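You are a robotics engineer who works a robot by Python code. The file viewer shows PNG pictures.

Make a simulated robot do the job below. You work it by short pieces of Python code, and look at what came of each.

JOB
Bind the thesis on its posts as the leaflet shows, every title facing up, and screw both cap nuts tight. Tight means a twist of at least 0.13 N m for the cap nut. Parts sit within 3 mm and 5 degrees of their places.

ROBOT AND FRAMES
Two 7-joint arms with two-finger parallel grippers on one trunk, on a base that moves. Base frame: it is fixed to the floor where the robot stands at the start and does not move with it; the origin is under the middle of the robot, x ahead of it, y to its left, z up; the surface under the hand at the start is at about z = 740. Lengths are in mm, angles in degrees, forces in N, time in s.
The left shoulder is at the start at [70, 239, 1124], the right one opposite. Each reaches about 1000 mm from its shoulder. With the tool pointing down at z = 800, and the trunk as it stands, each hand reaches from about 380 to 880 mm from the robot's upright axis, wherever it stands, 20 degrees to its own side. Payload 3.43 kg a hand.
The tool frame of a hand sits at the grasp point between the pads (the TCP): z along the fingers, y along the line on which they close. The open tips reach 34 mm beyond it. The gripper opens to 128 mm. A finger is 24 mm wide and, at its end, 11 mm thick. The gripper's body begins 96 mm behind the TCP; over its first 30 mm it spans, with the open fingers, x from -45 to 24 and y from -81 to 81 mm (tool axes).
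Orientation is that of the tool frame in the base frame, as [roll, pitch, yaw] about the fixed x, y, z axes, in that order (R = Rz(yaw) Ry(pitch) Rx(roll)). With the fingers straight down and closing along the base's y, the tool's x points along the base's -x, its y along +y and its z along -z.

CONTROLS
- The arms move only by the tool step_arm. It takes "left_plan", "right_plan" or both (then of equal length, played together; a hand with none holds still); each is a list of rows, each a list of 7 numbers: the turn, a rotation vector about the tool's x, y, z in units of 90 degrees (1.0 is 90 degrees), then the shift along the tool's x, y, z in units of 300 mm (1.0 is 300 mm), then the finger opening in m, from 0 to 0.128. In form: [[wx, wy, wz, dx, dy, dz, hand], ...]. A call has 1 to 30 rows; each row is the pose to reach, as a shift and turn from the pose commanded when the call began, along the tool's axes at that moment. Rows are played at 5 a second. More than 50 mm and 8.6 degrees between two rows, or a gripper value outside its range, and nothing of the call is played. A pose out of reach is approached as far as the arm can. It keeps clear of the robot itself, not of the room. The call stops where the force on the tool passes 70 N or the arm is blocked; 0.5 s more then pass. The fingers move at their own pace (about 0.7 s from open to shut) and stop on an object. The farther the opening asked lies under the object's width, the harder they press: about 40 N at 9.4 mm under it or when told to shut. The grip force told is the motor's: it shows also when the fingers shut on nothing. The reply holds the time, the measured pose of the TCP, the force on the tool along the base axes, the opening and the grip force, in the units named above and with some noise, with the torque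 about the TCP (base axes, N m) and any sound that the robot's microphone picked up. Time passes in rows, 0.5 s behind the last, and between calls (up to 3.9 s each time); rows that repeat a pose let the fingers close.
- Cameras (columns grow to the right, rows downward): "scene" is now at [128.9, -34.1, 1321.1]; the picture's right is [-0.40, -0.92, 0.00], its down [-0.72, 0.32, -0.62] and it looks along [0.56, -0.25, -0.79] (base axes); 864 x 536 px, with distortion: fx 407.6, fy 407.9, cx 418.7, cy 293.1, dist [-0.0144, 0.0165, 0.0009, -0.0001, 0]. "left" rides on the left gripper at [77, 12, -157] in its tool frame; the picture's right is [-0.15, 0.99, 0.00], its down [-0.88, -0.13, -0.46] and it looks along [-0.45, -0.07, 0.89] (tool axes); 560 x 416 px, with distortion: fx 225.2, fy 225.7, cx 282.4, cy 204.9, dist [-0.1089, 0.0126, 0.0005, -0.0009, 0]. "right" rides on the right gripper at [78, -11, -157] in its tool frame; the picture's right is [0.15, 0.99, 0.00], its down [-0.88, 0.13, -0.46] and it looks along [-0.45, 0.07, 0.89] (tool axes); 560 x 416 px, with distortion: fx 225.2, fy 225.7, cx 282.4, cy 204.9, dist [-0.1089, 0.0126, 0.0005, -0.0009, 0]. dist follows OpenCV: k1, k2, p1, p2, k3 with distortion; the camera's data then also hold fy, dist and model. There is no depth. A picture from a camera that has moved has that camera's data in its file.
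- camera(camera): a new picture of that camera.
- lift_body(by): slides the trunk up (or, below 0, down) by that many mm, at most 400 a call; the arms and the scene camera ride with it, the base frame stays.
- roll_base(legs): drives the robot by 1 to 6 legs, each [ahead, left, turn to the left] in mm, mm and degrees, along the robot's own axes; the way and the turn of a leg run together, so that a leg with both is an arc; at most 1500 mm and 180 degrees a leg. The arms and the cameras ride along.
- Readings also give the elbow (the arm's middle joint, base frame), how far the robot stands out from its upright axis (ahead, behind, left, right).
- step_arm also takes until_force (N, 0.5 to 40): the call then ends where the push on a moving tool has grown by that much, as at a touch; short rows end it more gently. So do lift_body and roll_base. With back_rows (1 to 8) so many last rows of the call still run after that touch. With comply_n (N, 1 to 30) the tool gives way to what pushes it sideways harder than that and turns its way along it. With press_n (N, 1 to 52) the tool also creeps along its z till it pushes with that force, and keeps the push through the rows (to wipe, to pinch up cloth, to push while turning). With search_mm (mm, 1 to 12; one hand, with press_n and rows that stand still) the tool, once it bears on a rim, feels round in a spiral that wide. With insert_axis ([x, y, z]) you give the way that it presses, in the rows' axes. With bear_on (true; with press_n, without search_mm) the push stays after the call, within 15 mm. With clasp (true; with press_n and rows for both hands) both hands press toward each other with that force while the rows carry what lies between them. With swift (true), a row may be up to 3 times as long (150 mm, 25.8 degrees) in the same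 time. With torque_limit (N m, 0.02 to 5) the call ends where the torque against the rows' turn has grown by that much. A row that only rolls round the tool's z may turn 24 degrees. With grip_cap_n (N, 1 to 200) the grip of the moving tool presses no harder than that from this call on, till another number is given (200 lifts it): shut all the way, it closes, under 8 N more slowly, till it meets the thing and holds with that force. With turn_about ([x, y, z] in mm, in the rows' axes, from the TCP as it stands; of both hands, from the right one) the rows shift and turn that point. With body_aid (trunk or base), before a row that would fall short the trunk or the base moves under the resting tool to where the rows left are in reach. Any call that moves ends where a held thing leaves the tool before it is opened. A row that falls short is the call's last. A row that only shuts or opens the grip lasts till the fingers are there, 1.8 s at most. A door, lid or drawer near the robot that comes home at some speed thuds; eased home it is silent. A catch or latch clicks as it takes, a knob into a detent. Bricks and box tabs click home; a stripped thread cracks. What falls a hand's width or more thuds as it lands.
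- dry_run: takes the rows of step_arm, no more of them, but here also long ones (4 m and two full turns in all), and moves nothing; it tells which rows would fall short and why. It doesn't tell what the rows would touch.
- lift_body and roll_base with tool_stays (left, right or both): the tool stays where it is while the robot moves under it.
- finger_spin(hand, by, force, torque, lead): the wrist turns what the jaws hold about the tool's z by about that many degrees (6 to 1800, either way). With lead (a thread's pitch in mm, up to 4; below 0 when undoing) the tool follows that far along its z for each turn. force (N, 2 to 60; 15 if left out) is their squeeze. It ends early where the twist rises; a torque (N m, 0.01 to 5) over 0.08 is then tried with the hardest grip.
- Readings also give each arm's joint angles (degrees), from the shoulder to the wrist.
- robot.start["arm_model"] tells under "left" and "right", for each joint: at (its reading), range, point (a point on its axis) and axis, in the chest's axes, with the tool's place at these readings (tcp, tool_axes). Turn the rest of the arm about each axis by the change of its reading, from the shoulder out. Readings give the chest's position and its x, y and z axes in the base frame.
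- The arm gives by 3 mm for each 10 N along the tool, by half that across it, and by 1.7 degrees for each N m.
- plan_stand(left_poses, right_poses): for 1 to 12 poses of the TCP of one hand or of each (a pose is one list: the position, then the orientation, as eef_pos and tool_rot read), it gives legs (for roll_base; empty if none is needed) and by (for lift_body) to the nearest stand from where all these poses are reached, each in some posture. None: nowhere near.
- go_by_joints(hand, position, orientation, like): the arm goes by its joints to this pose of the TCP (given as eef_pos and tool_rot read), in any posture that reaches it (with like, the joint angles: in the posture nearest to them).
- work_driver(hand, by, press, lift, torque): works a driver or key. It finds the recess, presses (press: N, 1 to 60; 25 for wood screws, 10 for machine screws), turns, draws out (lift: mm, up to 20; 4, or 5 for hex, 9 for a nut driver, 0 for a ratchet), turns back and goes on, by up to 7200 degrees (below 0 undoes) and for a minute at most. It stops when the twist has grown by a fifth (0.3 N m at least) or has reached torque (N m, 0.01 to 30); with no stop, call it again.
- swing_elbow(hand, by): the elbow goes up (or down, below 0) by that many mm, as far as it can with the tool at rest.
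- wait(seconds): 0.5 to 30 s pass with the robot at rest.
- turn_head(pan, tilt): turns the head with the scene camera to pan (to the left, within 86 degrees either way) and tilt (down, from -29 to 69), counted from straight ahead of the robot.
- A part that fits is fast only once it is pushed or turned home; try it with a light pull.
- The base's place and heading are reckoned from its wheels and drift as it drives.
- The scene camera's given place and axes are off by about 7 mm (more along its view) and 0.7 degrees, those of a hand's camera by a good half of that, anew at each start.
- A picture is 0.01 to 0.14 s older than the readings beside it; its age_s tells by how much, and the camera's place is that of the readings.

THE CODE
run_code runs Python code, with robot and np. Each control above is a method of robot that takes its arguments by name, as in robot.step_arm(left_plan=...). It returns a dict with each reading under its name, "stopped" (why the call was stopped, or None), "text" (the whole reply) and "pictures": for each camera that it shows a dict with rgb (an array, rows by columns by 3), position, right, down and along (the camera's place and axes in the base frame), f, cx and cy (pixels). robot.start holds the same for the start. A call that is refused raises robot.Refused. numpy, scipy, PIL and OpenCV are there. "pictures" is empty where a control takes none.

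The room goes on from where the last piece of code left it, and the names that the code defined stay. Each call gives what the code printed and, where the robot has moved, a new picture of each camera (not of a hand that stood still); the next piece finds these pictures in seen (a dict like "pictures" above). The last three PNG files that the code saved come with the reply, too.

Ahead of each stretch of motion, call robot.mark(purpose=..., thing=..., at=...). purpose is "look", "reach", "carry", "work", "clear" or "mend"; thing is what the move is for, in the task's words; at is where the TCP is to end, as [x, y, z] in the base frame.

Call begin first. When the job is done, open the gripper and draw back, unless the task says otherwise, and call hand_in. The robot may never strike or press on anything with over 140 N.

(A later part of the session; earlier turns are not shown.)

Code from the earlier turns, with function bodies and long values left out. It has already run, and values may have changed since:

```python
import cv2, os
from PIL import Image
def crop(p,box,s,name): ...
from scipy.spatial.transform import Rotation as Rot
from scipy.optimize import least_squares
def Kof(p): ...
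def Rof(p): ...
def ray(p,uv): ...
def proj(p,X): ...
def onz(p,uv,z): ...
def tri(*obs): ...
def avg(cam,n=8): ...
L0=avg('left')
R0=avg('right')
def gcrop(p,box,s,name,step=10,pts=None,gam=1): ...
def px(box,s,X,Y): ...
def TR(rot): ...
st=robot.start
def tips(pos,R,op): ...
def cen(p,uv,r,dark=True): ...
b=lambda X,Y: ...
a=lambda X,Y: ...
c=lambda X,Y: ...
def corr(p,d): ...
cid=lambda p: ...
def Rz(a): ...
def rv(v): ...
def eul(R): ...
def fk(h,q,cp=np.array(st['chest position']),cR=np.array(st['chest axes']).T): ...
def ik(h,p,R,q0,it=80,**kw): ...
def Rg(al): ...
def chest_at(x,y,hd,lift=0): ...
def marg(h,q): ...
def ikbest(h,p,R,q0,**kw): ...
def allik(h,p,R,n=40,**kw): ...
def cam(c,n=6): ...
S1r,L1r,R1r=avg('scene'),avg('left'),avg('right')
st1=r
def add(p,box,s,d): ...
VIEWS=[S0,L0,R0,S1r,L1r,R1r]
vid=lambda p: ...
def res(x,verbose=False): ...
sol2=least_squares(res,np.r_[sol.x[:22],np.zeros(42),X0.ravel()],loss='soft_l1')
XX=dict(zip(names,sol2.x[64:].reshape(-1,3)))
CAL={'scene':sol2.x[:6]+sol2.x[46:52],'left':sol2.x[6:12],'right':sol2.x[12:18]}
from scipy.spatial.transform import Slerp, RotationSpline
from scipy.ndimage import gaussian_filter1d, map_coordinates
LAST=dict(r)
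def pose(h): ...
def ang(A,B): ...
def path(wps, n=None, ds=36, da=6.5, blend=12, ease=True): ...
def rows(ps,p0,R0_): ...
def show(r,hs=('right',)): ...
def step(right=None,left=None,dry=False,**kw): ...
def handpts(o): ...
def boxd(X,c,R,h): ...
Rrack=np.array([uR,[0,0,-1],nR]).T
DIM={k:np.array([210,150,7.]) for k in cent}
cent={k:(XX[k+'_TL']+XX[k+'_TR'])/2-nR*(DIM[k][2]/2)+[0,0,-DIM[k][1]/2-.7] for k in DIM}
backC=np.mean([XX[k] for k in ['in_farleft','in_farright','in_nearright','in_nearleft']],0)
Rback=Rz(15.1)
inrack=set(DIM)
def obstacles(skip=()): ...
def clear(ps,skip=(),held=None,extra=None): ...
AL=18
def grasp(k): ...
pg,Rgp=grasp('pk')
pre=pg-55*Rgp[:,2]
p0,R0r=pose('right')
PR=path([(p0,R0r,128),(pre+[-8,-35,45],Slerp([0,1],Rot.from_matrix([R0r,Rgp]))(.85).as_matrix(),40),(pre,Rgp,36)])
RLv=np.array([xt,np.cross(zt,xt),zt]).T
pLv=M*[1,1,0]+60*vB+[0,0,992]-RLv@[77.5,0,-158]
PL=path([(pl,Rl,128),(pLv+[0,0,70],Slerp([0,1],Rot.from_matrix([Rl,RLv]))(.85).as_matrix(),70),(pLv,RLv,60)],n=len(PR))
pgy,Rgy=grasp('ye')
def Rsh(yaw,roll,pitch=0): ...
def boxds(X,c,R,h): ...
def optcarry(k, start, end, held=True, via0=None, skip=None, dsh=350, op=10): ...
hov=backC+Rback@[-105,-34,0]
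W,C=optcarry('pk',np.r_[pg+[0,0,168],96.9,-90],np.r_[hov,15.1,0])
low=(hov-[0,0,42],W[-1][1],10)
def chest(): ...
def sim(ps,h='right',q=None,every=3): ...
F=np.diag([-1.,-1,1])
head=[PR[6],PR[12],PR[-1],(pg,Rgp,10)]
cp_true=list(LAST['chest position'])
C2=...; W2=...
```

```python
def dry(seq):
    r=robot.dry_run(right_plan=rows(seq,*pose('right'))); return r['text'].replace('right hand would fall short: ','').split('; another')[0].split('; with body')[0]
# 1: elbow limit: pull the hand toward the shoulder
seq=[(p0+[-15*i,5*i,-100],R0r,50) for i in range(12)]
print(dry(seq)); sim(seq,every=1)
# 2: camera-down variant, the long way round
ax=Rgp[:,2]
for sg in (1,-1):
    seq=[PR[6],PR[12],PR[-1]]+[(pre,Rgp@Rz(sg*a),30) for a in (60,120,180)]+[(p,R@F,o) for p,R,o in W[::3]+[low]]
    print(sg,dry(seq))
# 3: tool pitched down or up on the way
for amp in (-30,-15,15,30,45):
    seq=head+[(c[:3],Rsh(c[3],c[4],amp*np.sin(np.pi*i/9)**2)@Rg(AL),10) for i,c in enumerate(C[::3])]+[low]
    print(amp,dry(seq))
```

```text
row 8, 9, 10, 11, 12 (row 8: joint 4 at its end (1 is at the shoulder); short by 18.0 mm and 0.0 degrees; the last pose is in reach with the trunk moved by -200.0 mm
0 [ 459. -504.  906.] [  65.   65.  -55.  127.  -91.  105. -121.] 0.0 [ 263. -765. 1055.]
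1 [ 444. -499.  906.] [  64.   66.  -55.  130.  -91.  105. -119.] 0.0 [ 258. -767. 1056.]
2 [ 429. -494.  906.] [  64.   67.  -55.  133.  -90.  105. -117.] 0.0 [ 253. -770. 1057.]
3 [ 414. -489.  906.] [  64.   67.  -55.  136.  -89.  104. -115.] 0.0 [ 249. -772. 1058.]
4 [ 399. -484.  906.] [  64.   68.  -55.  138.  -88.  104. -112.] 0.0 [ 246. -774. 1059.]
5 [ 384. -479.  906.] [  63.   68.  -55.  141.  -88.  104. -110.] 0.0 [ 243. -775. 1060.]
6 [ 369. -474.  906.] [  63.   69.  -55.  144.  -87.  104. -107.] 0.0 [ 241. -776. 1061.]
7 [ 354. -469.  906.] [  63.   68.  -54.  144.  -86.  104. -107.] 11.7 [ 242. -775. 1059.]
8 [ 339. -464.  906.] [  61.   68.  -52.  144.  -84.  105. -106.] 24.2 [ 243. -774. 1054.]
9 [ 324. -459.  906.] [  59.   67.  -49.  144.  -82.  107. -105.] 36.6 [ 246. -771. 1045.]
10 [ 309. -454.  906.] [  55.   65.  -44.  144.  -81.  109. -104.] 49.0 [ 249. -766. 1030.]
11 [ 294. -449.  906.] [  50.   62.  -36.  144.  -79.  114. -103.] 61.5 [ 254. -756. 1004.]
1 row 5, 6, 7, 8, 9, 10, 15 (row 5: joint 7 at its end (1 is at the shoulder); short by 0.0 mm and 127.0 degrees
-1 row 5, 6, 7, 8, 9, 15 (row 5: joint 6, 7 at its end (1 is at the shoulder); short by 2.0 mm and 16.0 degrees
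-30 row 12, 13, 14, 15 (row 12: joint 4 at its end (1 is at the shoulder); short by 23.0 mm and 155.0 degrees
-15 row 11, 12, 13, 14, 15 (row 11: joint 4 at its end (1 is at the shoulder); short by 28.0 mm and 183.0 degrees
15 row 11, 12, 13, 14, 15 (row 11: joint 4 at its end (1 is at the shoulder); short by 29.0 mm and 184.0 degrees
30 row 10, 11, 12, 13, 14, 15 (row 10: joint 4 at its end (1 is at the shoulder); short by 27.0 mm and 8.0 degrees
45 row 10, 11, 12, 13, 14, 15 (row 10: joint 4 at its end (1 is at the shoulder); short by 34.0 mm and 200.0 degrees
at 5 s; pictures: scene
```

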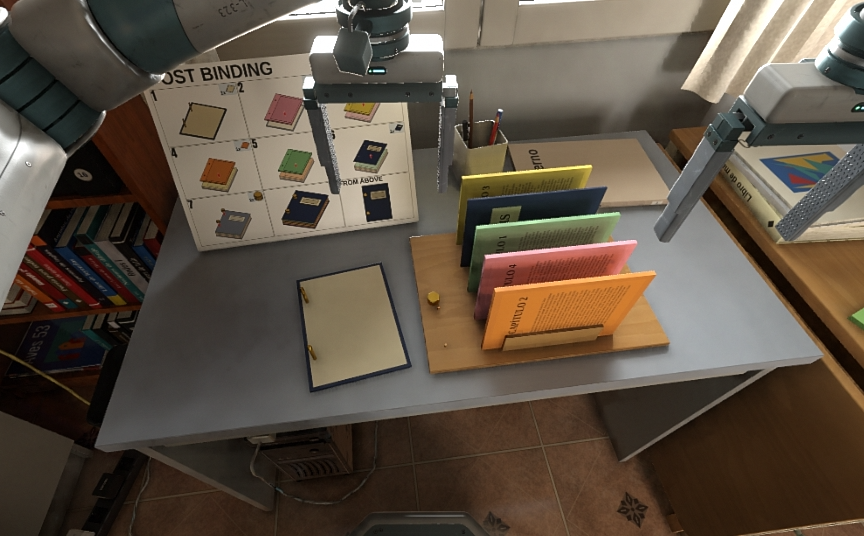

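```python
def rows(ps,p0,R0_):
    out=[]; prev=np.zeros(3)
    for p,R,o in ps:
        w=Rot.from_matrix(R0_.T@R).as_rotvec(); n=np.linalg.norm(w)
        if n>1:
            w2=w-2*np.pi*w/n
            if np.linalg.norm(w2-prev)<np.linalg.norm(w-prev): w=w2
        prev=w; out.append([float(x) for x in np.r_[w/(np.pi/2),R0_.T@(p-p0)/300,np.clip(o,0,128)/1000]])
    return out
print(dry(head+W[::3]+[low]+W[::-3]+[(pgy+[0,0,170],Rgy,30),(pgy,Rgy,30),(pgy-55*Rgy[:,2],Rgy,30)]))
print(dry(head+W[4:]+[low]))
```

```text
every row is in reach
every row is in reach
at 5 s; pictures: scene
```

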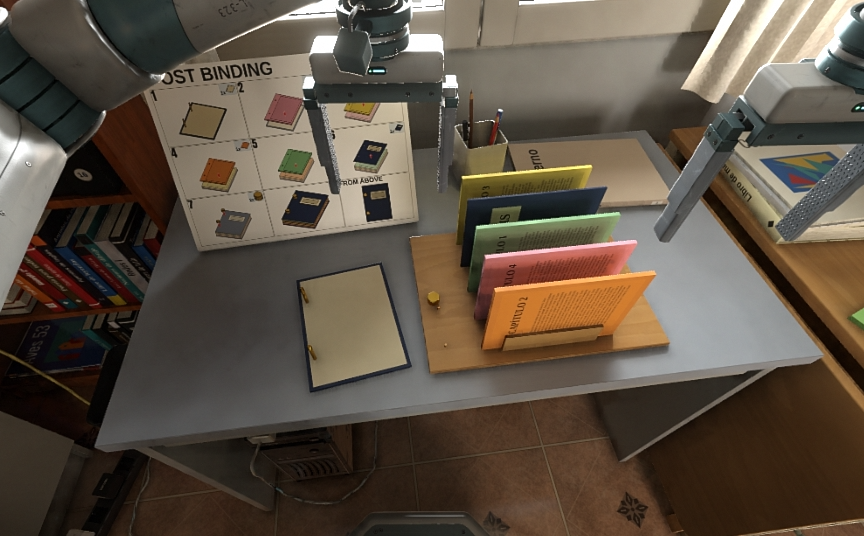

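```python
def mark(purpose,thing,at): robot.mark(purpose=purpose,thing=thing,at=[round(float(x),1) for x in at])
sim(PL,'left',every=6)
mark('reach','pink chapter 4',pg)
r=step(right=PR,left=PL); print(pre,eul(Rgp),pLv,eul(RLv))
```

```text
0 [ 560. -113.  987.] [ 89.  19. -73. 101. -88. 107. -95.] 0.1 [ 486.  202. 1124.]
6 [517. -29. 946.] [ 82.  35. -70. 116. -86. 100. -62.] 0.0 [ 437.  313. 1081.]
12 [471.  60. 904.] [ 72.  54. -66. 128. -87.  89. -34.] 0.0 [ 337.  422. 1054.]
18 [453.  96. 817.] [  59.   64.  -68.  132. -101.   74.  -10.] 0.1 [ 260.  465. 1024.]
t 10.4 stopped: None | chest [5.3, -149.9, 1124.4]
  right eef_pos=[520.7, -505.8, 873.2] tool_rot=[179.0, -71.9, 97.9] force=[-0.6, 0.4, -0.1] moment=[0.02, 0.01, 0.0] opening=36.7 finger_force=0.1 joint angles=[51.8, 69.6, -65.0, 85.6, -28.2, 79.1, -99.7] elbow=[218.7, -778.9, 1029.1]
  left eef_pos=[453.4, 95.5, 817.8] tool_rot=[-179.9, -19.9, -74.9] force=[0.5, 0.5, 0.6] moment=[0.05, -0.02, 0.0] opening=59.5 finger_force=0.1 joint angles=[70.5, 65.8, -82.3, 132.5, -99.7, 68.0, -9.4] elbow=[265.6, 469.5, 1060.7]
   ["left joints allow a turn about the tool's z of: [160.0, -180.0]", "right joints allow a turn about the tool's z of: [300.0, -80.0]"]
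[ 521.22 -506.65  874.7 ] [-180.    -72.     96.93] [453.01  95.66 817.02] [180.  -20.  -74.9]
at 10 s; pictures: scene, right, left
```

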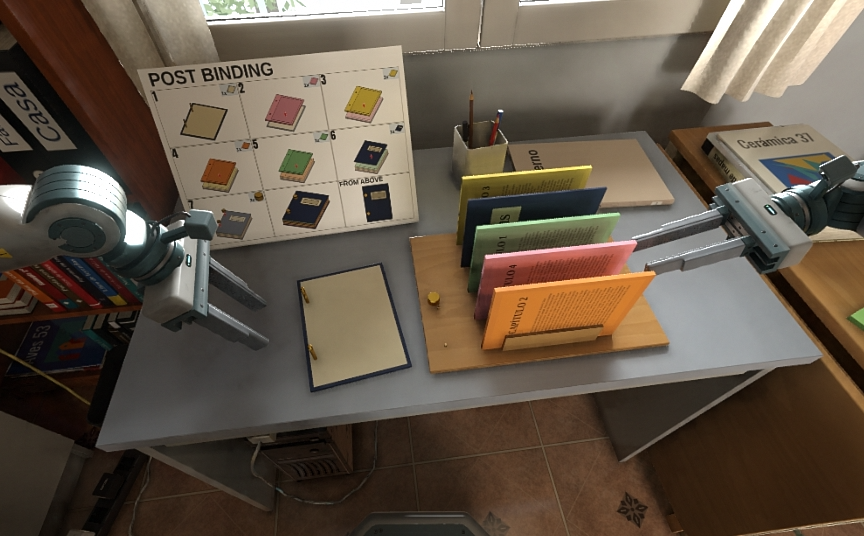

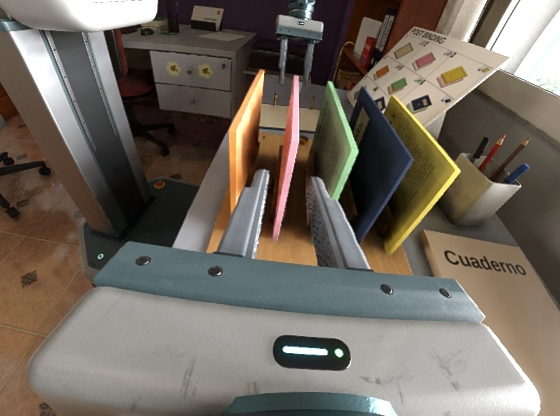

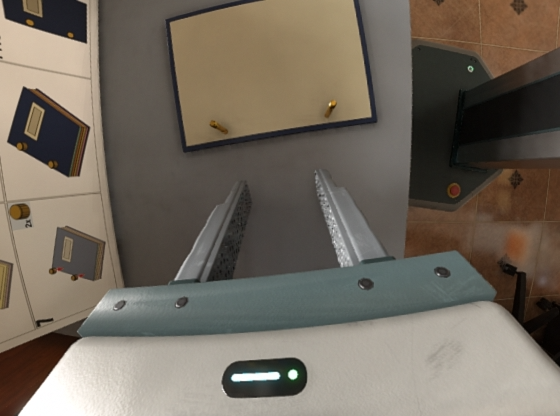

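```python
def corners(c,R,d): return np.array([c+R@(np.array([a,b,e])*d/2) for a in(-1,1) for b in(-1,1) for e in(-1,1)])
S2,L2,R2=cam('scene'),cam('left',10),cam('right')
gcrop(R2,(215,60,470,265),6,'a.png',pts=proj(R2,np.vstack([corners(cent[k],Rrack,DIM[k]) for k in DIM])))
gcrop(L2,(160,0,390,160),7,'b.png',pts=proj(L2,[XX[k] for k in XX if k[:3] in('in_','pos')]))
crop(S2,(135,40,425,255),5,'c.png')
```

```text
at 10 s; pictures: a.png, b.png, c.png
```

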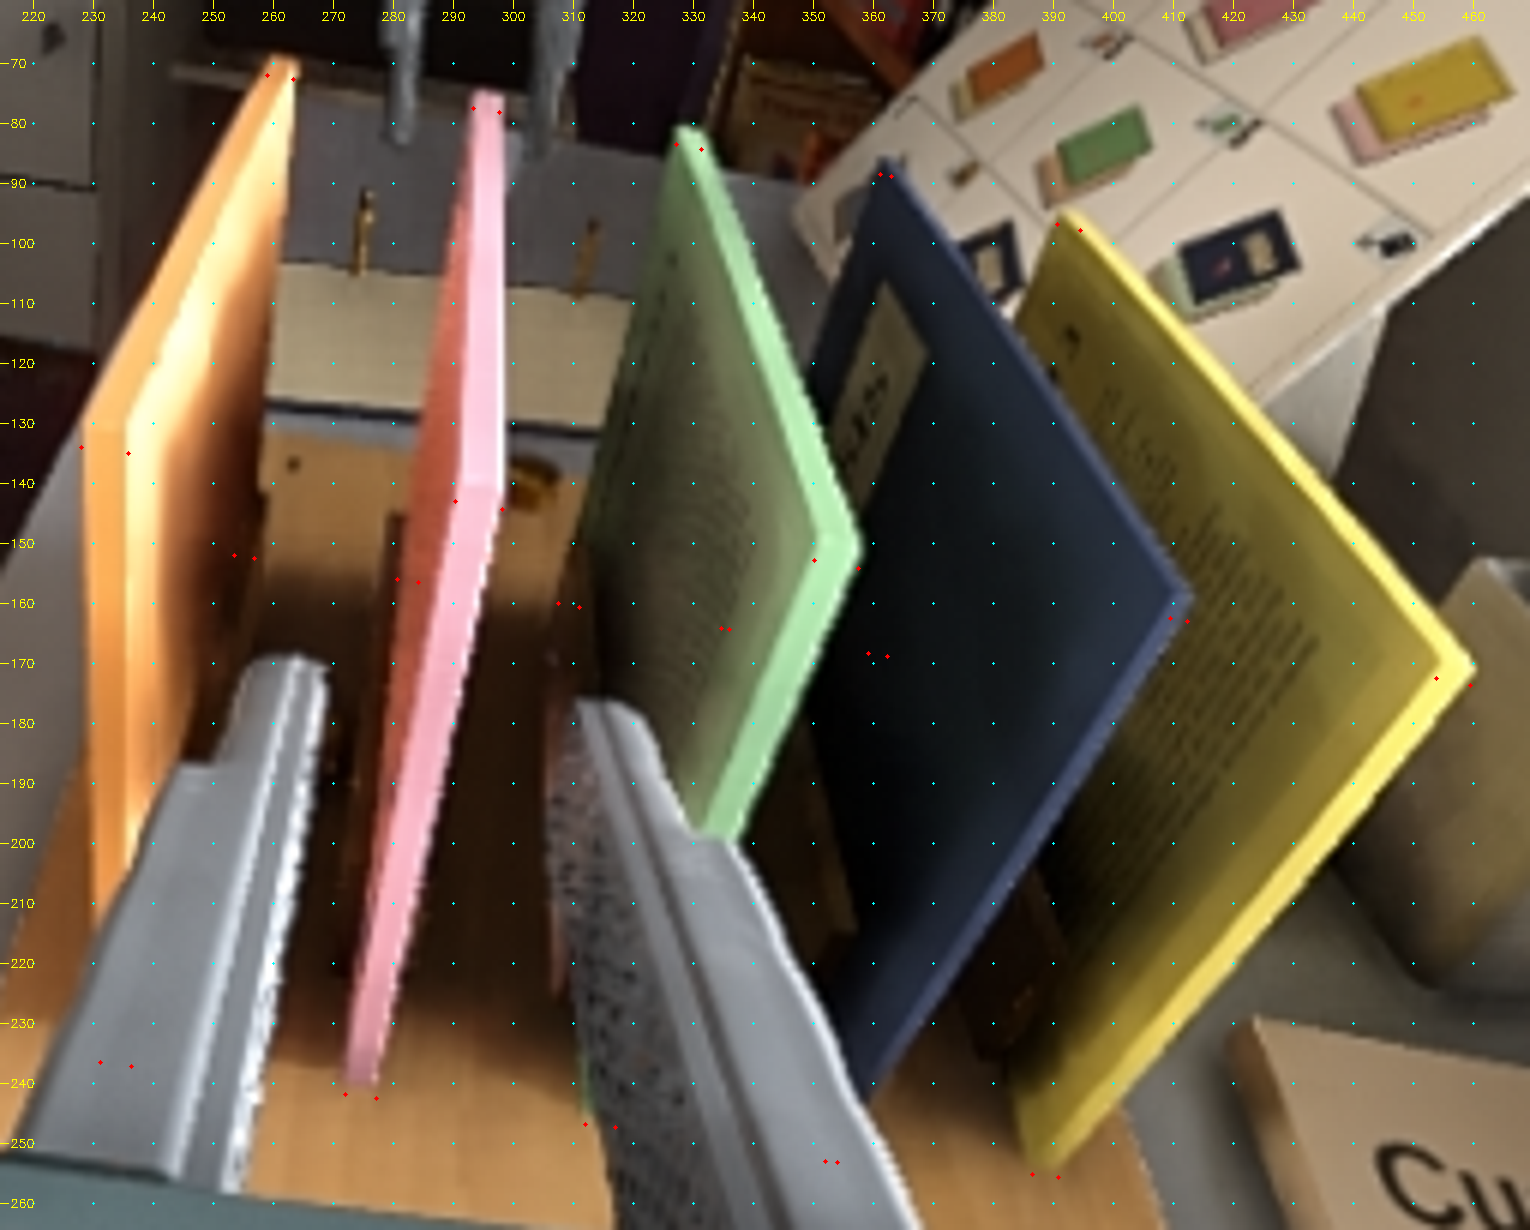

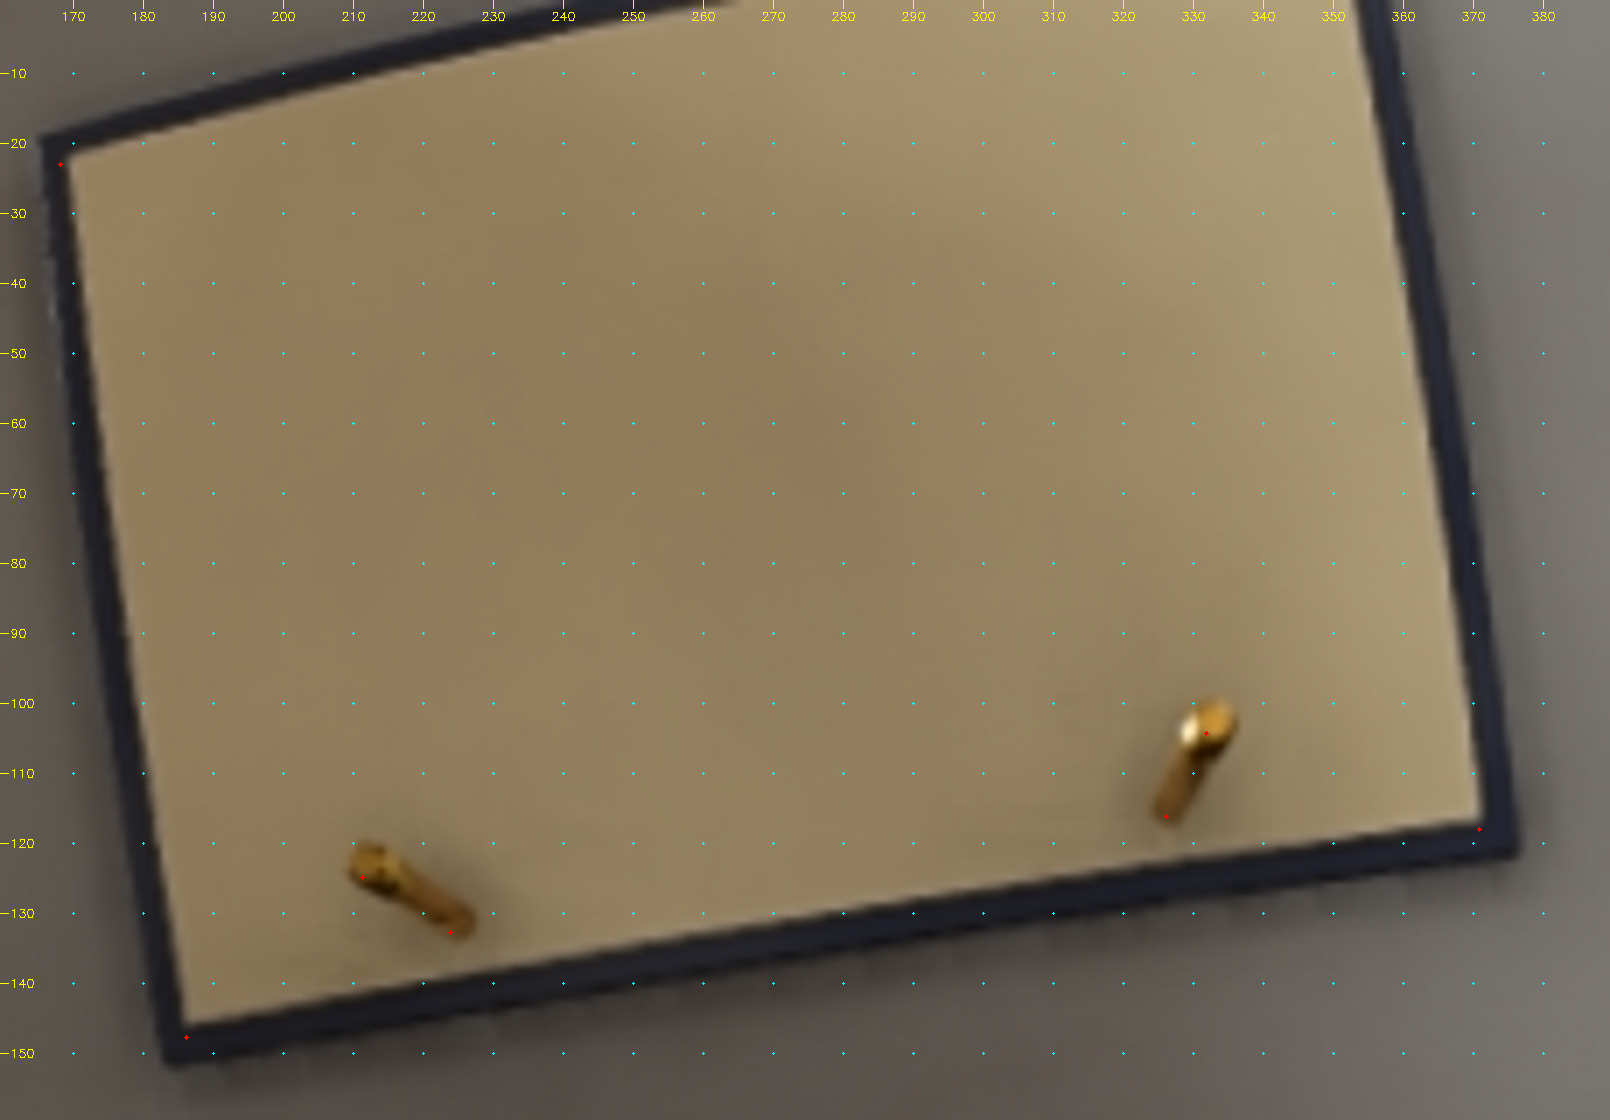

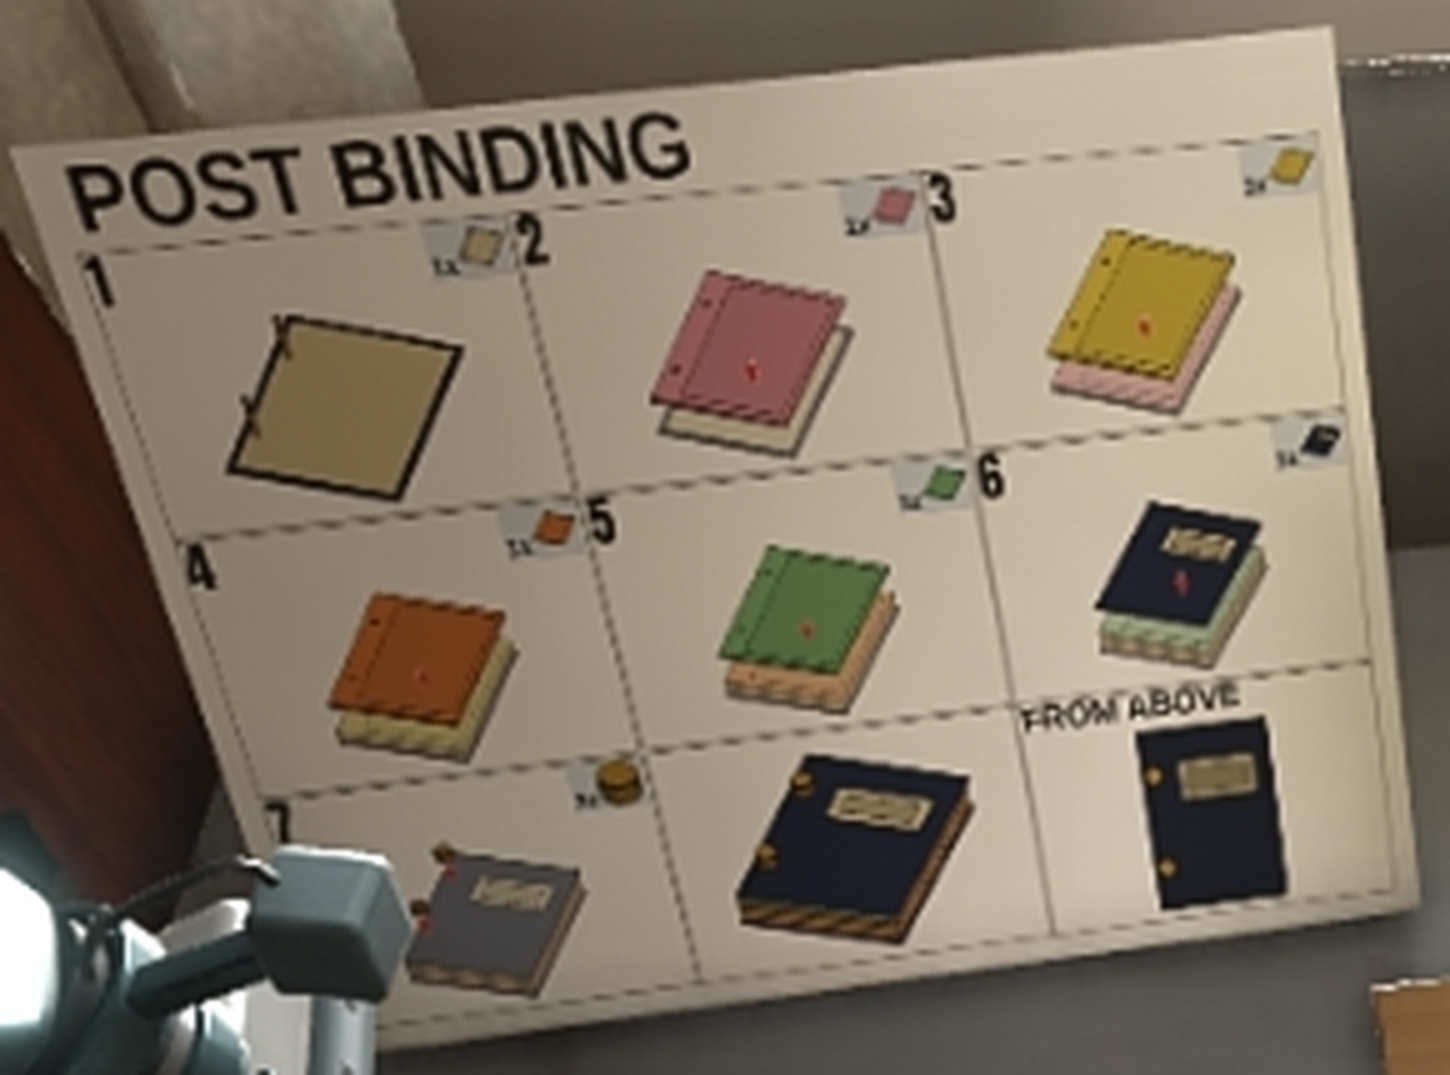

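```python
def intool(p,uv,h,x=12):
    o,d=ray(p,uv); P_,R_=pose(h); o=R_.T@(o-P_); d=R_.T@d; return o+d*(x-o[0])/d[0]
for XY in [(330,668),(258,660),(240,690),(213,763),(178,765),(100,950),(10,1140),(578,702),(640,712),(690,835),(735,845),(830,1040),(920,1225)]:
    print(XY,intool(R2,px((215,60),6,*XY),'right'))
for uv in [(92,281),(130,240),(483,318),(466,279)]: print(intool(R2,uv,'right',24))
```

```text
(330, 668) [ 12.   -18.05  40.87]
(258, 660) [ 12.   -29.19  39.95]
(240, 690) [ 12.   -30.29  25.63]
(213, 763) [ 12.   -30.45  -2.03]
(178, 765) [ 12.   -34.57  -4.11]
(100, 950) [ 12.   -34.8  -49.75]
(10, 1140) [ 12.   -35.77 -78.63]
(578, 702) [12.   21.24 41.45]
(640, 712) [12.   31.19 40.99]
(690, 835) [12.   30.89 -4.18]
(735, 845) [12.   36.61 -5.36]
(830, 1040) [ 12.    36.91 -49.37]
(920, 1225) [ 12.    37.26 -76.27]
[  24.    -64.61 -115.72]
[ 24.   -64.8  -94.49]
[  24.     64.82 -115.59]
[ 24.    72.78 -95.55]
at 10 s; pictures: none, as the robot has not moved
```

```python
R2r,L2r,S2r=avg('right'),avg('left'),avg('scene')
for p,s_,h in [(R0,st,'right'),(R1r,st1,'right'),(R2r,LAST,'right'),(L0,st,'left'),(L1r,st1,'left'),(L2r,LAST,'left')]:
    Rt=TR(s_[h+'_tool_rot']); print(h,Rt.T@(p['position']-s_[h+'_eef_pos']),eul(Rt.T@Rof(p)))
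for i in range(4):
    p=robot.camera(camera='right'); print(p.keys(),p['pictures']['right']['position'],p['pictures']['right']['along']*100)
print(S1r['position'],S2r['position'],eul(Rof(S1r)),eul(Rof(S2r)))
```

```text
right [  78.64  -12.34 -159.33] [-27.33   0.    81.45]
right [  77.45  -13.   -158.33] [-27.2    0.07  81.56]
right [  80.47  -12.77 -158.96] [-27.11   0.04  81.66]
left [  77.5     9.78 -158.78] [-27.05  -0.07  98.49]
left [  76.86   10.01 -158.45] [-27.05  -0.03  98.44]
left [  78.74   11.22 -156.67] [-26.94   0.05  98.51]
dict_keys(['stopped', 'text', 'taken', 'pictures']) [ 522.6 -632.6  999. ] [ -1.53  70.93 -70.47]
dict_keys(['stopped', 'text', 'taken', 'pictures']) [ 522.6 -632.6  999. ] [ -1.53  70.93 -70.47]
dict_keys(['stopped', 'text', 'taken', 'pictures']) [ 522.6 -632.6  999. ] [ -1.53  70.93 -70.47]
dict_keys(['stopped', 'text', 'taken', 'pictures']) [ 522.6 -632.6  999. ] [ -1.53  70.93 -70.47]
[ 134.2 -149.9 1318.1] [ 132.9 -149.3 1319.1] [-144.19    0.05  -90.01] [-144.14    0.02  -90.  ]
at 10 s; pictures: none, as the robot has not moved
```

```python
HE={}
for h,vs in (('left',[(1,st),(4,st1)]),('right',[(2,st),(5,st1)])):
    i,s_=vs[0]; c=corr(corr(VIEWS[i],CAL[h]),sol2.x[28+6*i:34+6*i]); Rt=TR(s_[h+'_tool_rot'])
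    HE[h]=(Rt.T@(c['position']-s_[h+'_eef_pos']),Rt.T@Rof(c)); print(h,HE[h][0],eul(HE[h][1]))
def cam(c,n=6):
    p=avg(c,n)
    if c=='scene': return corr(p,CAL[c])
    P_,R_=pose(c); p['position']=P_+R_@HE[c][0]; p['right'],p['down'],p['along']=(R_@HE[c][1]).T; return p
R2=cam('right'); print(proj(R2,corners(cent['pk'],Rrack,DIM['pk'])))
def grasp(k): return cent[k]+Rrack@[-DIM[k][0]/2-2,-34,0],Rrack@Rg(AL)
pg,Rgp=grasp('pk')
p,R=pose('right')
ps=path([(p,R,36),(pg,Rgp,22)],n=4)+[(pg,Rgp,0)]
r=step(right=ps); print(pg)
```

```text
left [  76.94   13.21 -154.62] [-27.2   -0.26  98.92]
right [  78.07  -14.32 -160.13] [-27.28  -0.44  81.61]
[[298.45 140.94]
 [290.63 139.69]
 [277.16 240.13]
 [272.02 239.46]
 [298.22  75.77]
 [293.89  75.02]
 [284.4  154.47]
 [280.96 153.95]]
t 12.1 stopped: None | chest [4.9, -149.1, 1122.8]
  right eef_pos=[515.4, -457.9, 859.9] tool_rot=[-179.1, -71.9, 95.9] force=[0.9, -0.4, 0.1] moment=[0.0, -0.06, -0.05] opening=6.4 finger_force=39.9 joint angles=[51.8, 68.3, -67.7, 91.9, -28.9, 71.4, -98.0] elbow=[225.7, -774.5, 1016.3]
   ["right joints allow a turn about the tool's z of: [300.0, -80.0]"]
[ 515.15 -456.71  857.7 ]
at 12 s; pictures: scene, right
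```

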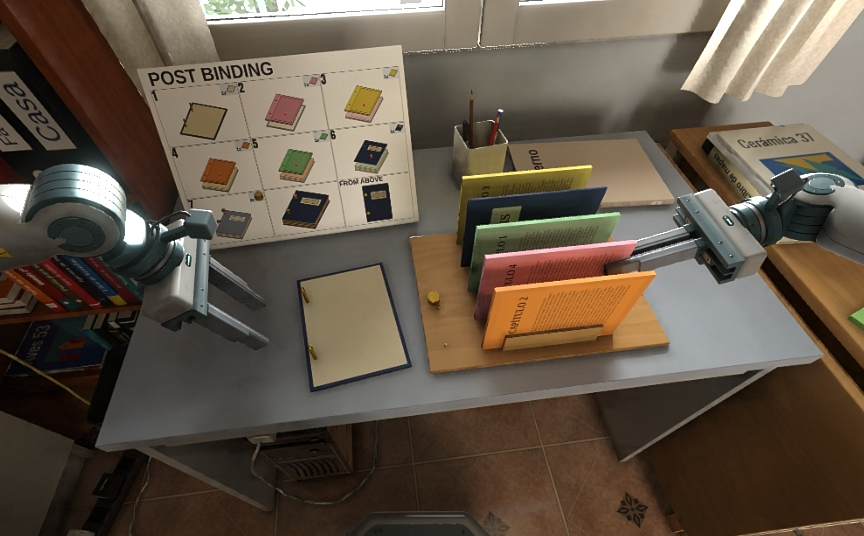

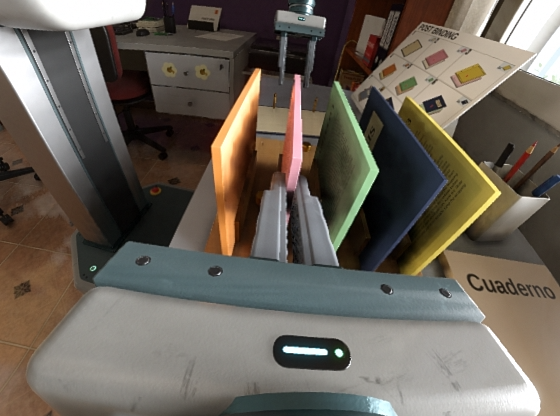

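```python
CMD={'right':(pre+Rgp@R.T@(pg-p),Rgp@R.T@Rgp),'left':(pLv.copy(),RLv.copy())}
print(CMD['right'][0],eul(CMD['right'][1]))
def step(right=None,left=None,dry=False,**kw):
    a={}; hs=[(h,x) for h,x in (('right',right),('left',left)) if x is not None]
    for h,x in hs: a[h+'_plan']=rows(x,*CMD[h])
    if dry:
        r=robot.dry_run(**a); print('dry:',r['text']); return r['text'].startswith('every')
    r=robot.step_arm(**a,**kw); LAST.update(r); show(r,[h for h,x in hs])
    for h,x in hs:
        CMD[h]=(np.array(x[-1][0]),x[-1][1]) if not r['stopped'] else pose(h)
        print('   meas-aim',h,pose(h)[0]-x[-1][0],np.degrees(Rot.from_matrix(pose(h)[1]@x[-1][1].T).as_rotvec()))
    return r
def chk(ps,h='right'):
    q=[CMD[h]]+list(ps)
    return len(ps),round(max(np.linalg.norm(a[0]-b[0]) for a,b in zip(q,q[1:])),1),round(max(ang(a[1],b[1]) for a,b in zip(q,q[1:])),1)
def heldof(k): return (Rg(AL).T@[DIM[k][0]/2+2,34,0],Rg(AL).T,DIM[k])
p,R=CMD['right']
Wp=[(w[0]+[0,0,22*(i/27)**3],w[1],0) for i,w in enumerate(W)]
ps=[(p+[0,0,z],R,0) for z in (5,16,34)]+path([(p+[0,0,34],R,0)]+Wp,n=25,blend=14)
ps=[(p+[0,0,z],R,0) for z in (5,)]+path([(p+[0,0,5],R,0)]+Wp,n=28,blend=14)
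print(chk(ps),clear(ps,('pk',),heldof('pk')),clear(ps[8:],('pk',),heldof('pk')))
if step(right=ps,dry=True) and clear(ps,('pk',),heldof('pk'))['s_or']>15:
    mark('carry','pink chapter 4',ps[-1][0]); r=step(right=ps); inrack.discard('pk')
```

```text
[ 515.6  -457.54  859.28] [-178.99  -72.09   95.95]
(29, np.float64(36.1), np.float64(6.5)) {'bl': 90, 'ye': 120, 'gr': 34, 'or': 15, 'table': 18, 'leaflet': 250, 'cup': 239, 's_bl': 105, 's_ye': 141, 's_gr': 48, 's_or': 27, 's_table': 12, 's_leaflet': 92, 's_cup': 202, 's_left': 41} {'bl': 154, 'ye': 192, 'gr': 120, 'or': 15, 'table': 18, 'leaflet': 250, 'cup': 290, 's_bl': 132, 's_ye': 141, 's_gr': 100, 's_or': 28, 's_table': 79, 's_leaflet': 92, 's_cup': 202, 's_left': 41}
dry: every row is in reach
t 18.6 stopped: None | chest [3.6, -146.0, 1124.4]
  right eef_pos=[397.1, -99.6, 823.8] tool_rot=[-90.3, 0.0, -56.6] force=[-0.8, 0.0, -1.6] moment=[-0.12, 0.14, -0.01] opening=6.4 finger_force=39.7 joint angles=[-19.4, 9.3, -41.6, 135.4, -20.8, -25.6, -77.2] elbow=[-44.8, -437.2, 716.6]
   ["right joints allow a turn about the tool's z of: [90.0, -190.0]"]
   meas-aim right [-0.43  2.58 -0.2 ] [-0.16  0.25  0.3 ]
at 19 s; pictures: scene, right
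```

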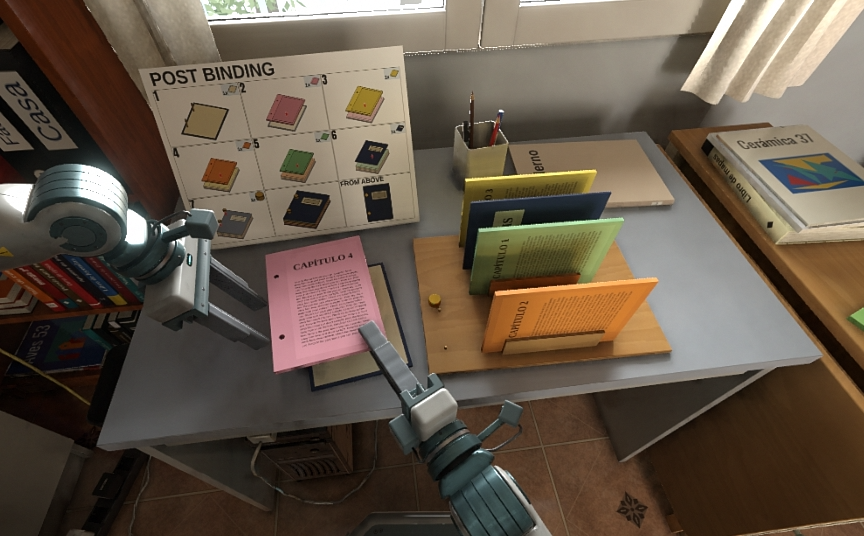

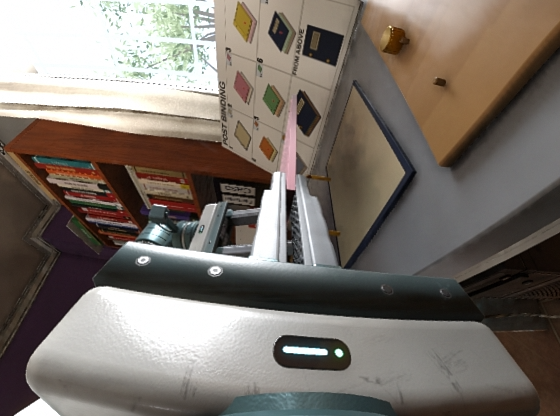

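```python
S3,L3,R3=cam('scene'),cam('left',10),cam('right')
pts=np.vstack([corners(cent[k],Rrack,DIM[k]) for k in inrack]+[np.array([XX[k] for k in XX if k[:2] in('lf','in','bo','nu','pi','tc')])])
gcrop(S3,(250,150,690,400),3.6,'a.png',pts=proj(S3,pts),step=20)
gcrop(L3,(120,0,430,190),5,'b.png',pts=proj(L3,[XX[k] for k in XX if k[:3] in('in_','pos')]))
for i,x in enumerate(ps):
    c=clear([x],('pk',),heldof('pk')); print(i,x[0].round(),eul(x[1]@Rg(AL).T).round(),c['or'],c['s_or'])
```

```text
0 [ 516. -458.  864.] [-90.  -0.  97.] 35 48
1 [ 516. -457.  876.] [-90.  -0.  97.] 34 48
2 [ 515. -457.  903.] [-90.  -0.  97.] 36 48
3 [ 515. -456.  939.] [-90.  -0.  97.] 45 48
4 [ 515. -456.  976.] [-90.  -0.  97.] 69 48
5 [ 514. -455. 1011.] [-90.  -0.  97.] 99 48
6 [ 505. -448. 1030.] [-86.  -0.  95.] 114 39
7 [ 488. -437. 1035.] [-81.  -0.  92.] 117 27
8 [ 471. -425. 1035.] [-75.  -0.  90.] 115 28
9 [ 454. -414. 1033.] [-69.  -0.  87.] 110 31
10 [ 436. -402. 1027.] [-62.  -0.  85.] 98 42
11 [ 420. -389. 1018.] [-56.  -0.  83.] 75 59
12 [ 404. -377. 1006.] [-50.  -0.  81.] 55 72
13 [ 390. -363.  992.] [-44.  -0.  79.] 50 79
14 [ 376. -349.  977.] [-37.  -0.  77.] 44 78
15 [ 365. -335.  960.] [-31.  -0.  75.] 32 71
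16 [ 356. -319.  942.] [-25.  -0.  73.] 35 58
17 [ 349. -302.  923.] [-19.  -0.  70.] 38 40
18 [ 344. -284.  904.] [-14.  -0.  67.] 15 28
19 [ 343. -264.  885.] [-8. -0. 63.] 24 30
20 [ 345. -243.  869.] [-4. -0. 58.] 35 35
21 [ 350. -221.  854.] [-0. -0. 53.] 44 40
22 [ 357. -199.  843.] [ 2. -0. 47.] 52 47
23 [ 365. -177.  834.] [ 3. -0. 41.] 60 56
24 [ 374. -157.  829.] [ 4.  0. 34.] 68 68
25 [ 383. -137.  826.] [ 3.  0. 28.] 77 82
26 [ 390. -119.  824.] [ 2.  0. 21.] 85 96
27 [ 395. -107.  824.] [ 1.  0. 17.] 91 106
28 [ 398. -102.  824.] [ 0. -0. 15.] 94 111
at 19 s; pictures: a.png, b.png
```

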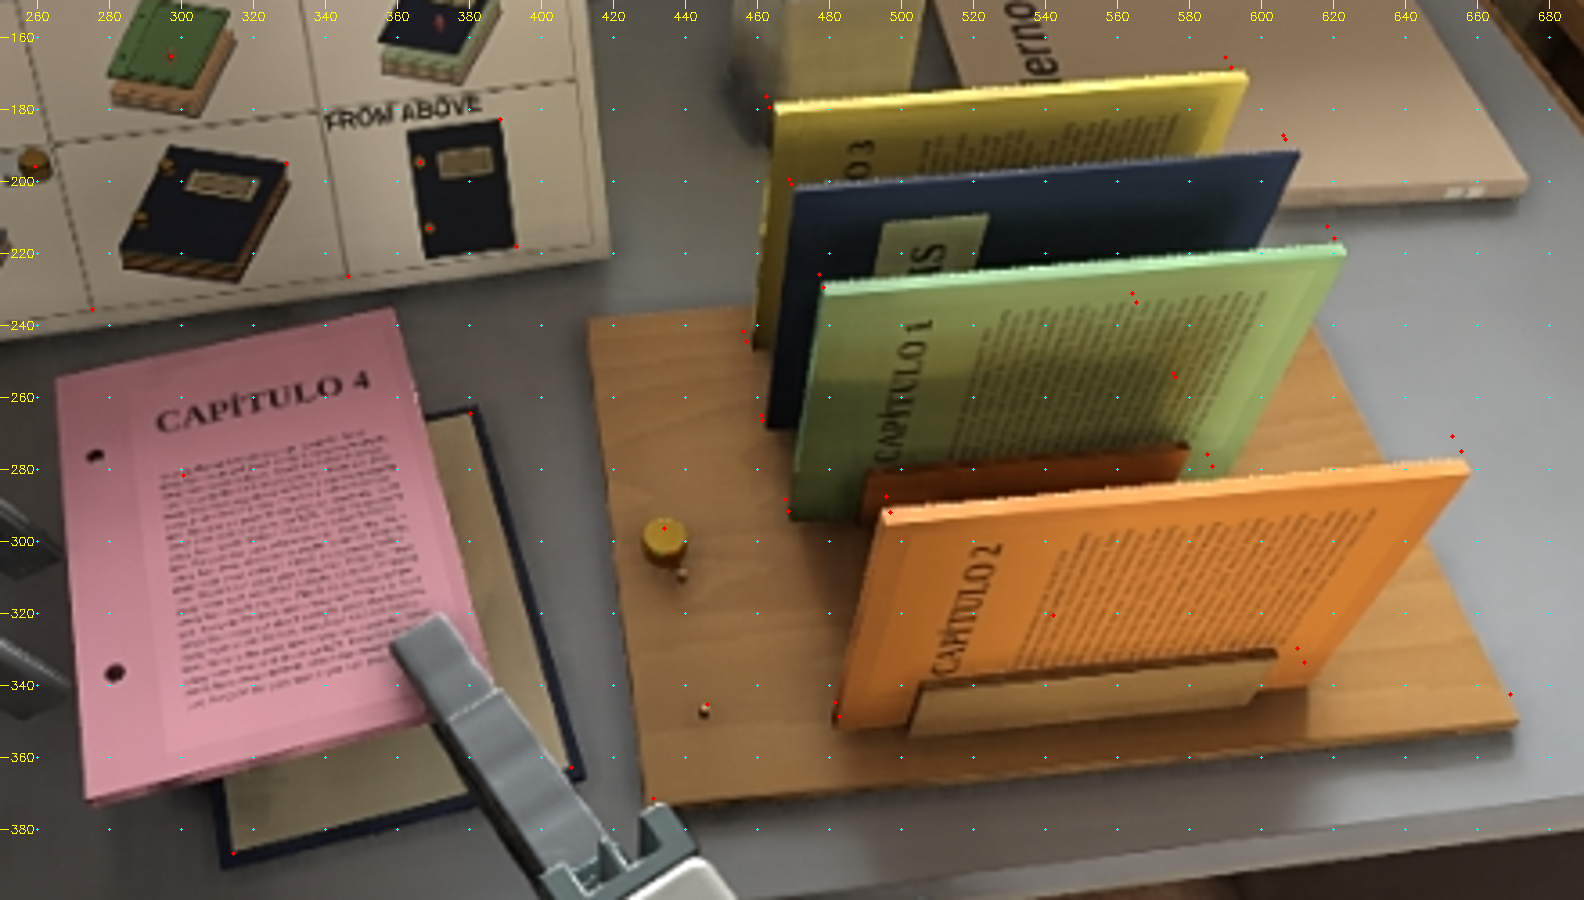

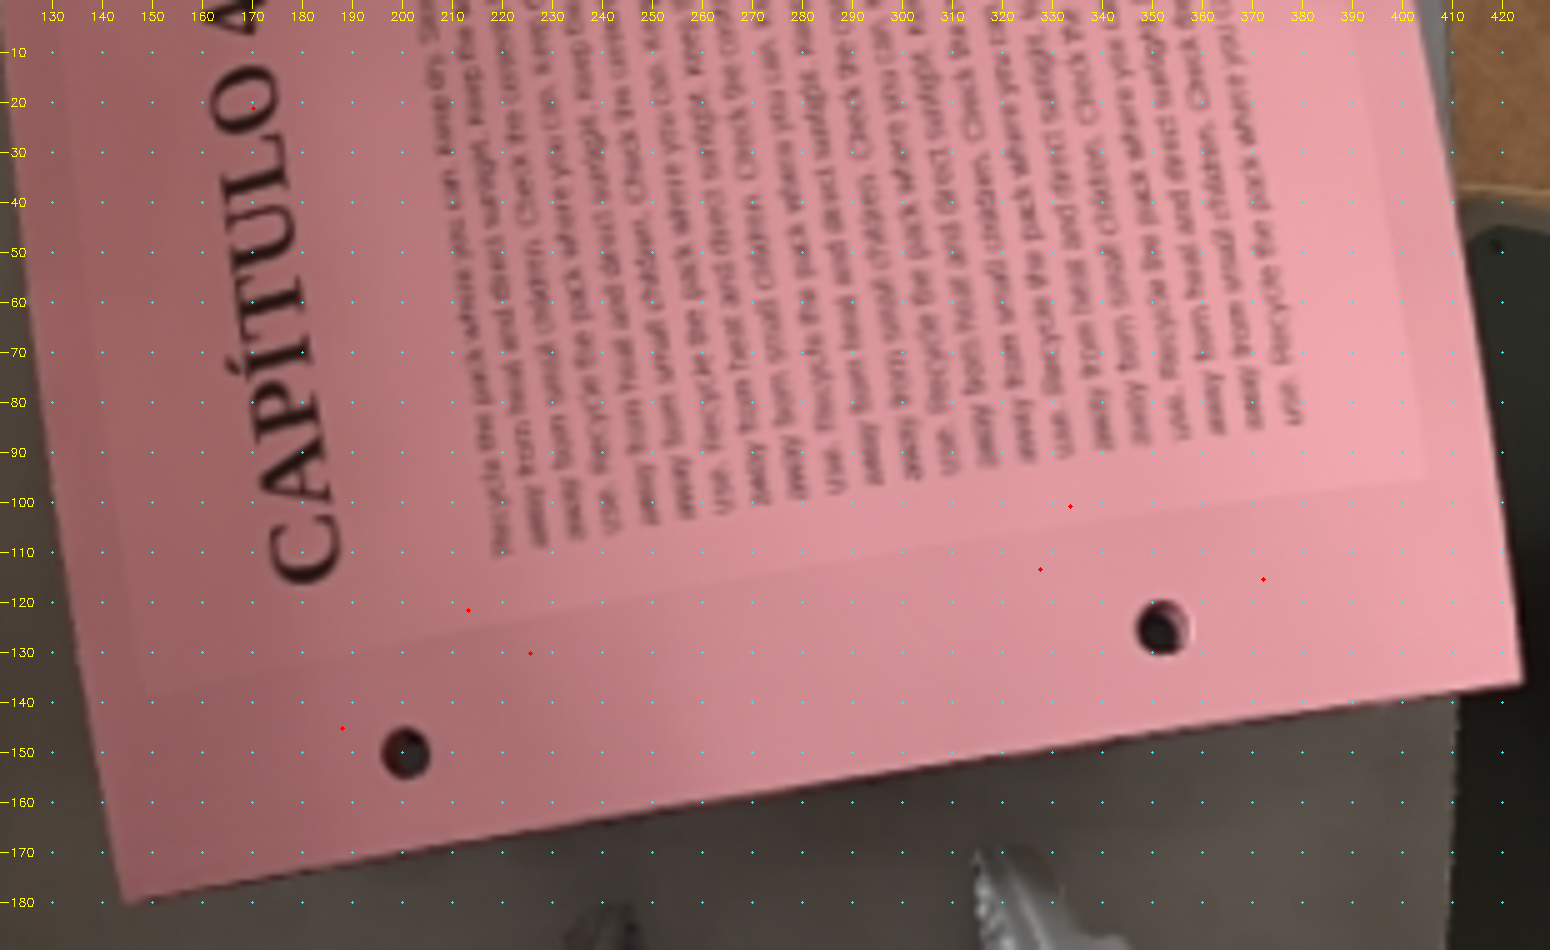

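```python
def edgepts(p,A,B,w=3,n=None,thr=6,t0=.06,t1=.94,lin=False):
    img=p['rgb'].astype(float)
    if lin: img=255*(img/255)**2.2
    L=np.linalg.norm(np.diff(proj(p,[A,B]),axis=0)); n=n or int(np.clip(L/3,4,50))
    t=np.linspace(t0,t1,n)[:,None]; U=proj(p,A+(B-A)*t); T=proj(p,A+(B-A)*(t+.01))-U; T/=np.linalg.norm(T,axis=1)[:,None]
    s=np.arange(-w-1.5,w+1.51,.25); out=[]
    for u,tg in zip(U,T):
        if not(w+3<u[0]<img.shape[1]-w-4 and w+3<u[1]<img.shape[0]-w-4): continue
        nn=np.array([-tg[1],tg[0]]); G=u+s[:,None,None]*nn+np.array([-1.5,-.75,0,.75,1.5])[None,:,None]*tg
        pr=np.array([map_coordinates(img[...,c],[G[...,1],G[...,0]],order=1).mean(1) for c in range(3)])
        g=np.linalg.norm(gaussian_filter1d(pr,2.2,axis=1,order=1),axis=0)*4; i=6+np.argmax(g[6:-6])
        if g[i]<thr or g[i-1]>g[i] or g[i+1]>g[i]: continue
        out.append(u+nn*(s[i]+.25*.5*(g[i-1]-g[i+1])/(g[i-1]-2*g[i]+g[i+1]-1e-9)))
    return np.array(out).reshape(-1,2)
def und(p,U):
    if len(U)==0: return np.zeros((0,3))
    x=cv2.undistortPointsIter(np.array(U,float)[:,None],Kof(p),np.array(p['dist'],float),None,None,(3,50,1e-9))[:,0]; return np.c_[x,np.ones(len(x))]
def lineres(p,x,A,B):
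    l=Rof(p).T@np.cross(A-p['position'],B-p['position']); return x@l/np.hypot(l[0],l[1])*p['f']
def circ(c,r,R=np.eye(3),n=20): return np.array([c+R@[r*np.cos(a),r*np.sin(a),0] for a in np.linspace(0,2*np.pi,n,endpoint=False)])
def zoom(p,uv,r=14,s=16,pts=None,gam=.8):
    u,v=int(round(uv[0])),int(round(uv[1])); a=(255*(p['rgb']/255.)**gam).astype(np.uint8)
    im=np.array(Image.fromarray(a).crop((u-r,v-r,u+r+1,v+r+1)).resize(((2*r+1)*s,)*2,Image.BICUBIC))
    if pts is not None:
        for x,y in pts: cv2.circle(im,(int(round((x-u+r+.5)*s-.5)),int(round((y-v+r+.5)*s-.5))),1,(0,255,255),-1)
    cv2.putText(im,f'{u},{v}',(3,14),0,.5,(255,255,0),1); return im
def sheet(ims,name,cols=2):
    h=max(i.shape[0] for i in ims); w=max(i.shape[1] for i in ims); ims=[np.pad(i,((0,h-i.shape[0]),(0,w-i.shape[1]),(0,0))) for i in ims]
    while len(ims)%cols: ims.append(ims[0]*0)
    Image.fromarray(np.vstack([np.hstack(ims[i:i+cols]) for i in range(0,len(ims),cols)])).save(name)
def rect(c,R,a,b): 
    K=[c+R@[sa*a/2,sb*b/2,0] for sa,sb in((1,1),(1,-1),(-1,-1),(-1,1))]; return [(K[i],K[(i+1)%4]) for i in range(4)] # head, fore, foot, spine
Lref=dict(L2); Lref.update({k:L3[k] for k in('position','right','down','along')}); Sref=dict(S2)
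print({k:proj(Lref,XX[k])[0] for k in XX if k[:2]=='lf'})
gcrop(Lref,(0,0,130,340),4,'a.png',pts=proj(Lref,[XX[k] for k in XX if k[:2]=='lf']))
E=rect(backC,Rback,203.4,144.1)
for nm,p in (('L',Lref),('S',Sref)):
    for it in range(2):
        xs=[und(p,edgepts(p,A,B,w=3-it*1.5)) for A,B in E]
        f=lambda d:np.r_[np.concatenate([lineres(corr(p,d),x,A,B) for x,(A,B) in zip(xs,E)])/.4,d/[1.5,1.5,1.5,.2,.2,.2]]
        s_=least_squares(f,np.zeros(6),loss='soft_l1'); p.update(corr(p,s_.x)); print(nm,s_.x,[(len(x),lineres(p,x,A,B).mean().round(2),lineres(p,x,A,B).std().round(2)) for x,(A,B) in zip(xs,E)])
def postpts(b,h=41): return np.vstack([circ(b,2.9),circ(b+[0,0,h],3)])
PB=[backC+Rback@[s*55.2,63.3,0] for s in(1,-1)]
print([Rback.T@(XX[k]-backC) for k in XX if k[:4]=='post'])
sheet([zoom(p,proj(p,b+[0,0,20])[0],pts=proj(p,postpts(b)),s=20) for p in(Lref,Sref) for b in PB],'b.png')
```

```text
{'lf1': array([31.53, 21.68]), 'lf2': array([71.74, 34.13]), 'lf3': array([87.1 ,  2.78]), 'lf4': array([ -5.04, -40.63]), 'lf5': array([ 20.92, 209.92]), 'lf6': array([119.46, 295.95]), 'lf7': array([100.6, 191.3]), 'lf8': array([91.68, 78.52]), 'lf9': array([-70.25, 124.62]), 'lf10': array([24.41, 84.29])}
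L [ 1.62 -1.13  1.12  0.1  -0.06 -0.14] [(41, np.float64(-0.03), np.float64(0.1)), (16, np.float64(0.09), np.float64(0.06)), (37, np.float64(-0.03), np.float64(0.15)), (50, np.float64(0.03), np.float64(0.11))]
L [ 0.45 -0.02  0.06  0.   -0.07 -0.04] [(41, np.float64(-0.03), np.float64(0.12)), (19, np.float64(0.07), np.float64(0.07)), (38, np.float64(-0.03), np.float64(0.13)), (50, np.float64(0.03), np.float64(0.1))]
S [ 0.13 -1.71 -1.59 -0.12  0.01 -0.09] [(27, np.float64(-0.05), np.float64(0.05)), (34, np.float64(0.06), np.float64(0.06)), (32, np.float64(-0.03), np.float64(0.06)), (35, np.float64(-0.01), np.float64(0.57))]
S [ 0.05 -0.99 -0.41 -0.07 -0.   -0.04] [(27, np.float64(-0.04), np.float64(0.05)), (34, np.float64(0.04), np.float64(0.06)), (32, np.float64(-0.02), np.float64(0.06)), (35, np.float64(0.05), np.float64(0.18))]
[array([55.93, 63.47, -0.39]), array([54.87, 63.85, 40.17]), array([-55.12,  63.51,  -0.46]), array([-54.66,  63.69,  40.76])]
at 19 s; pictures: a.png, b.png
```

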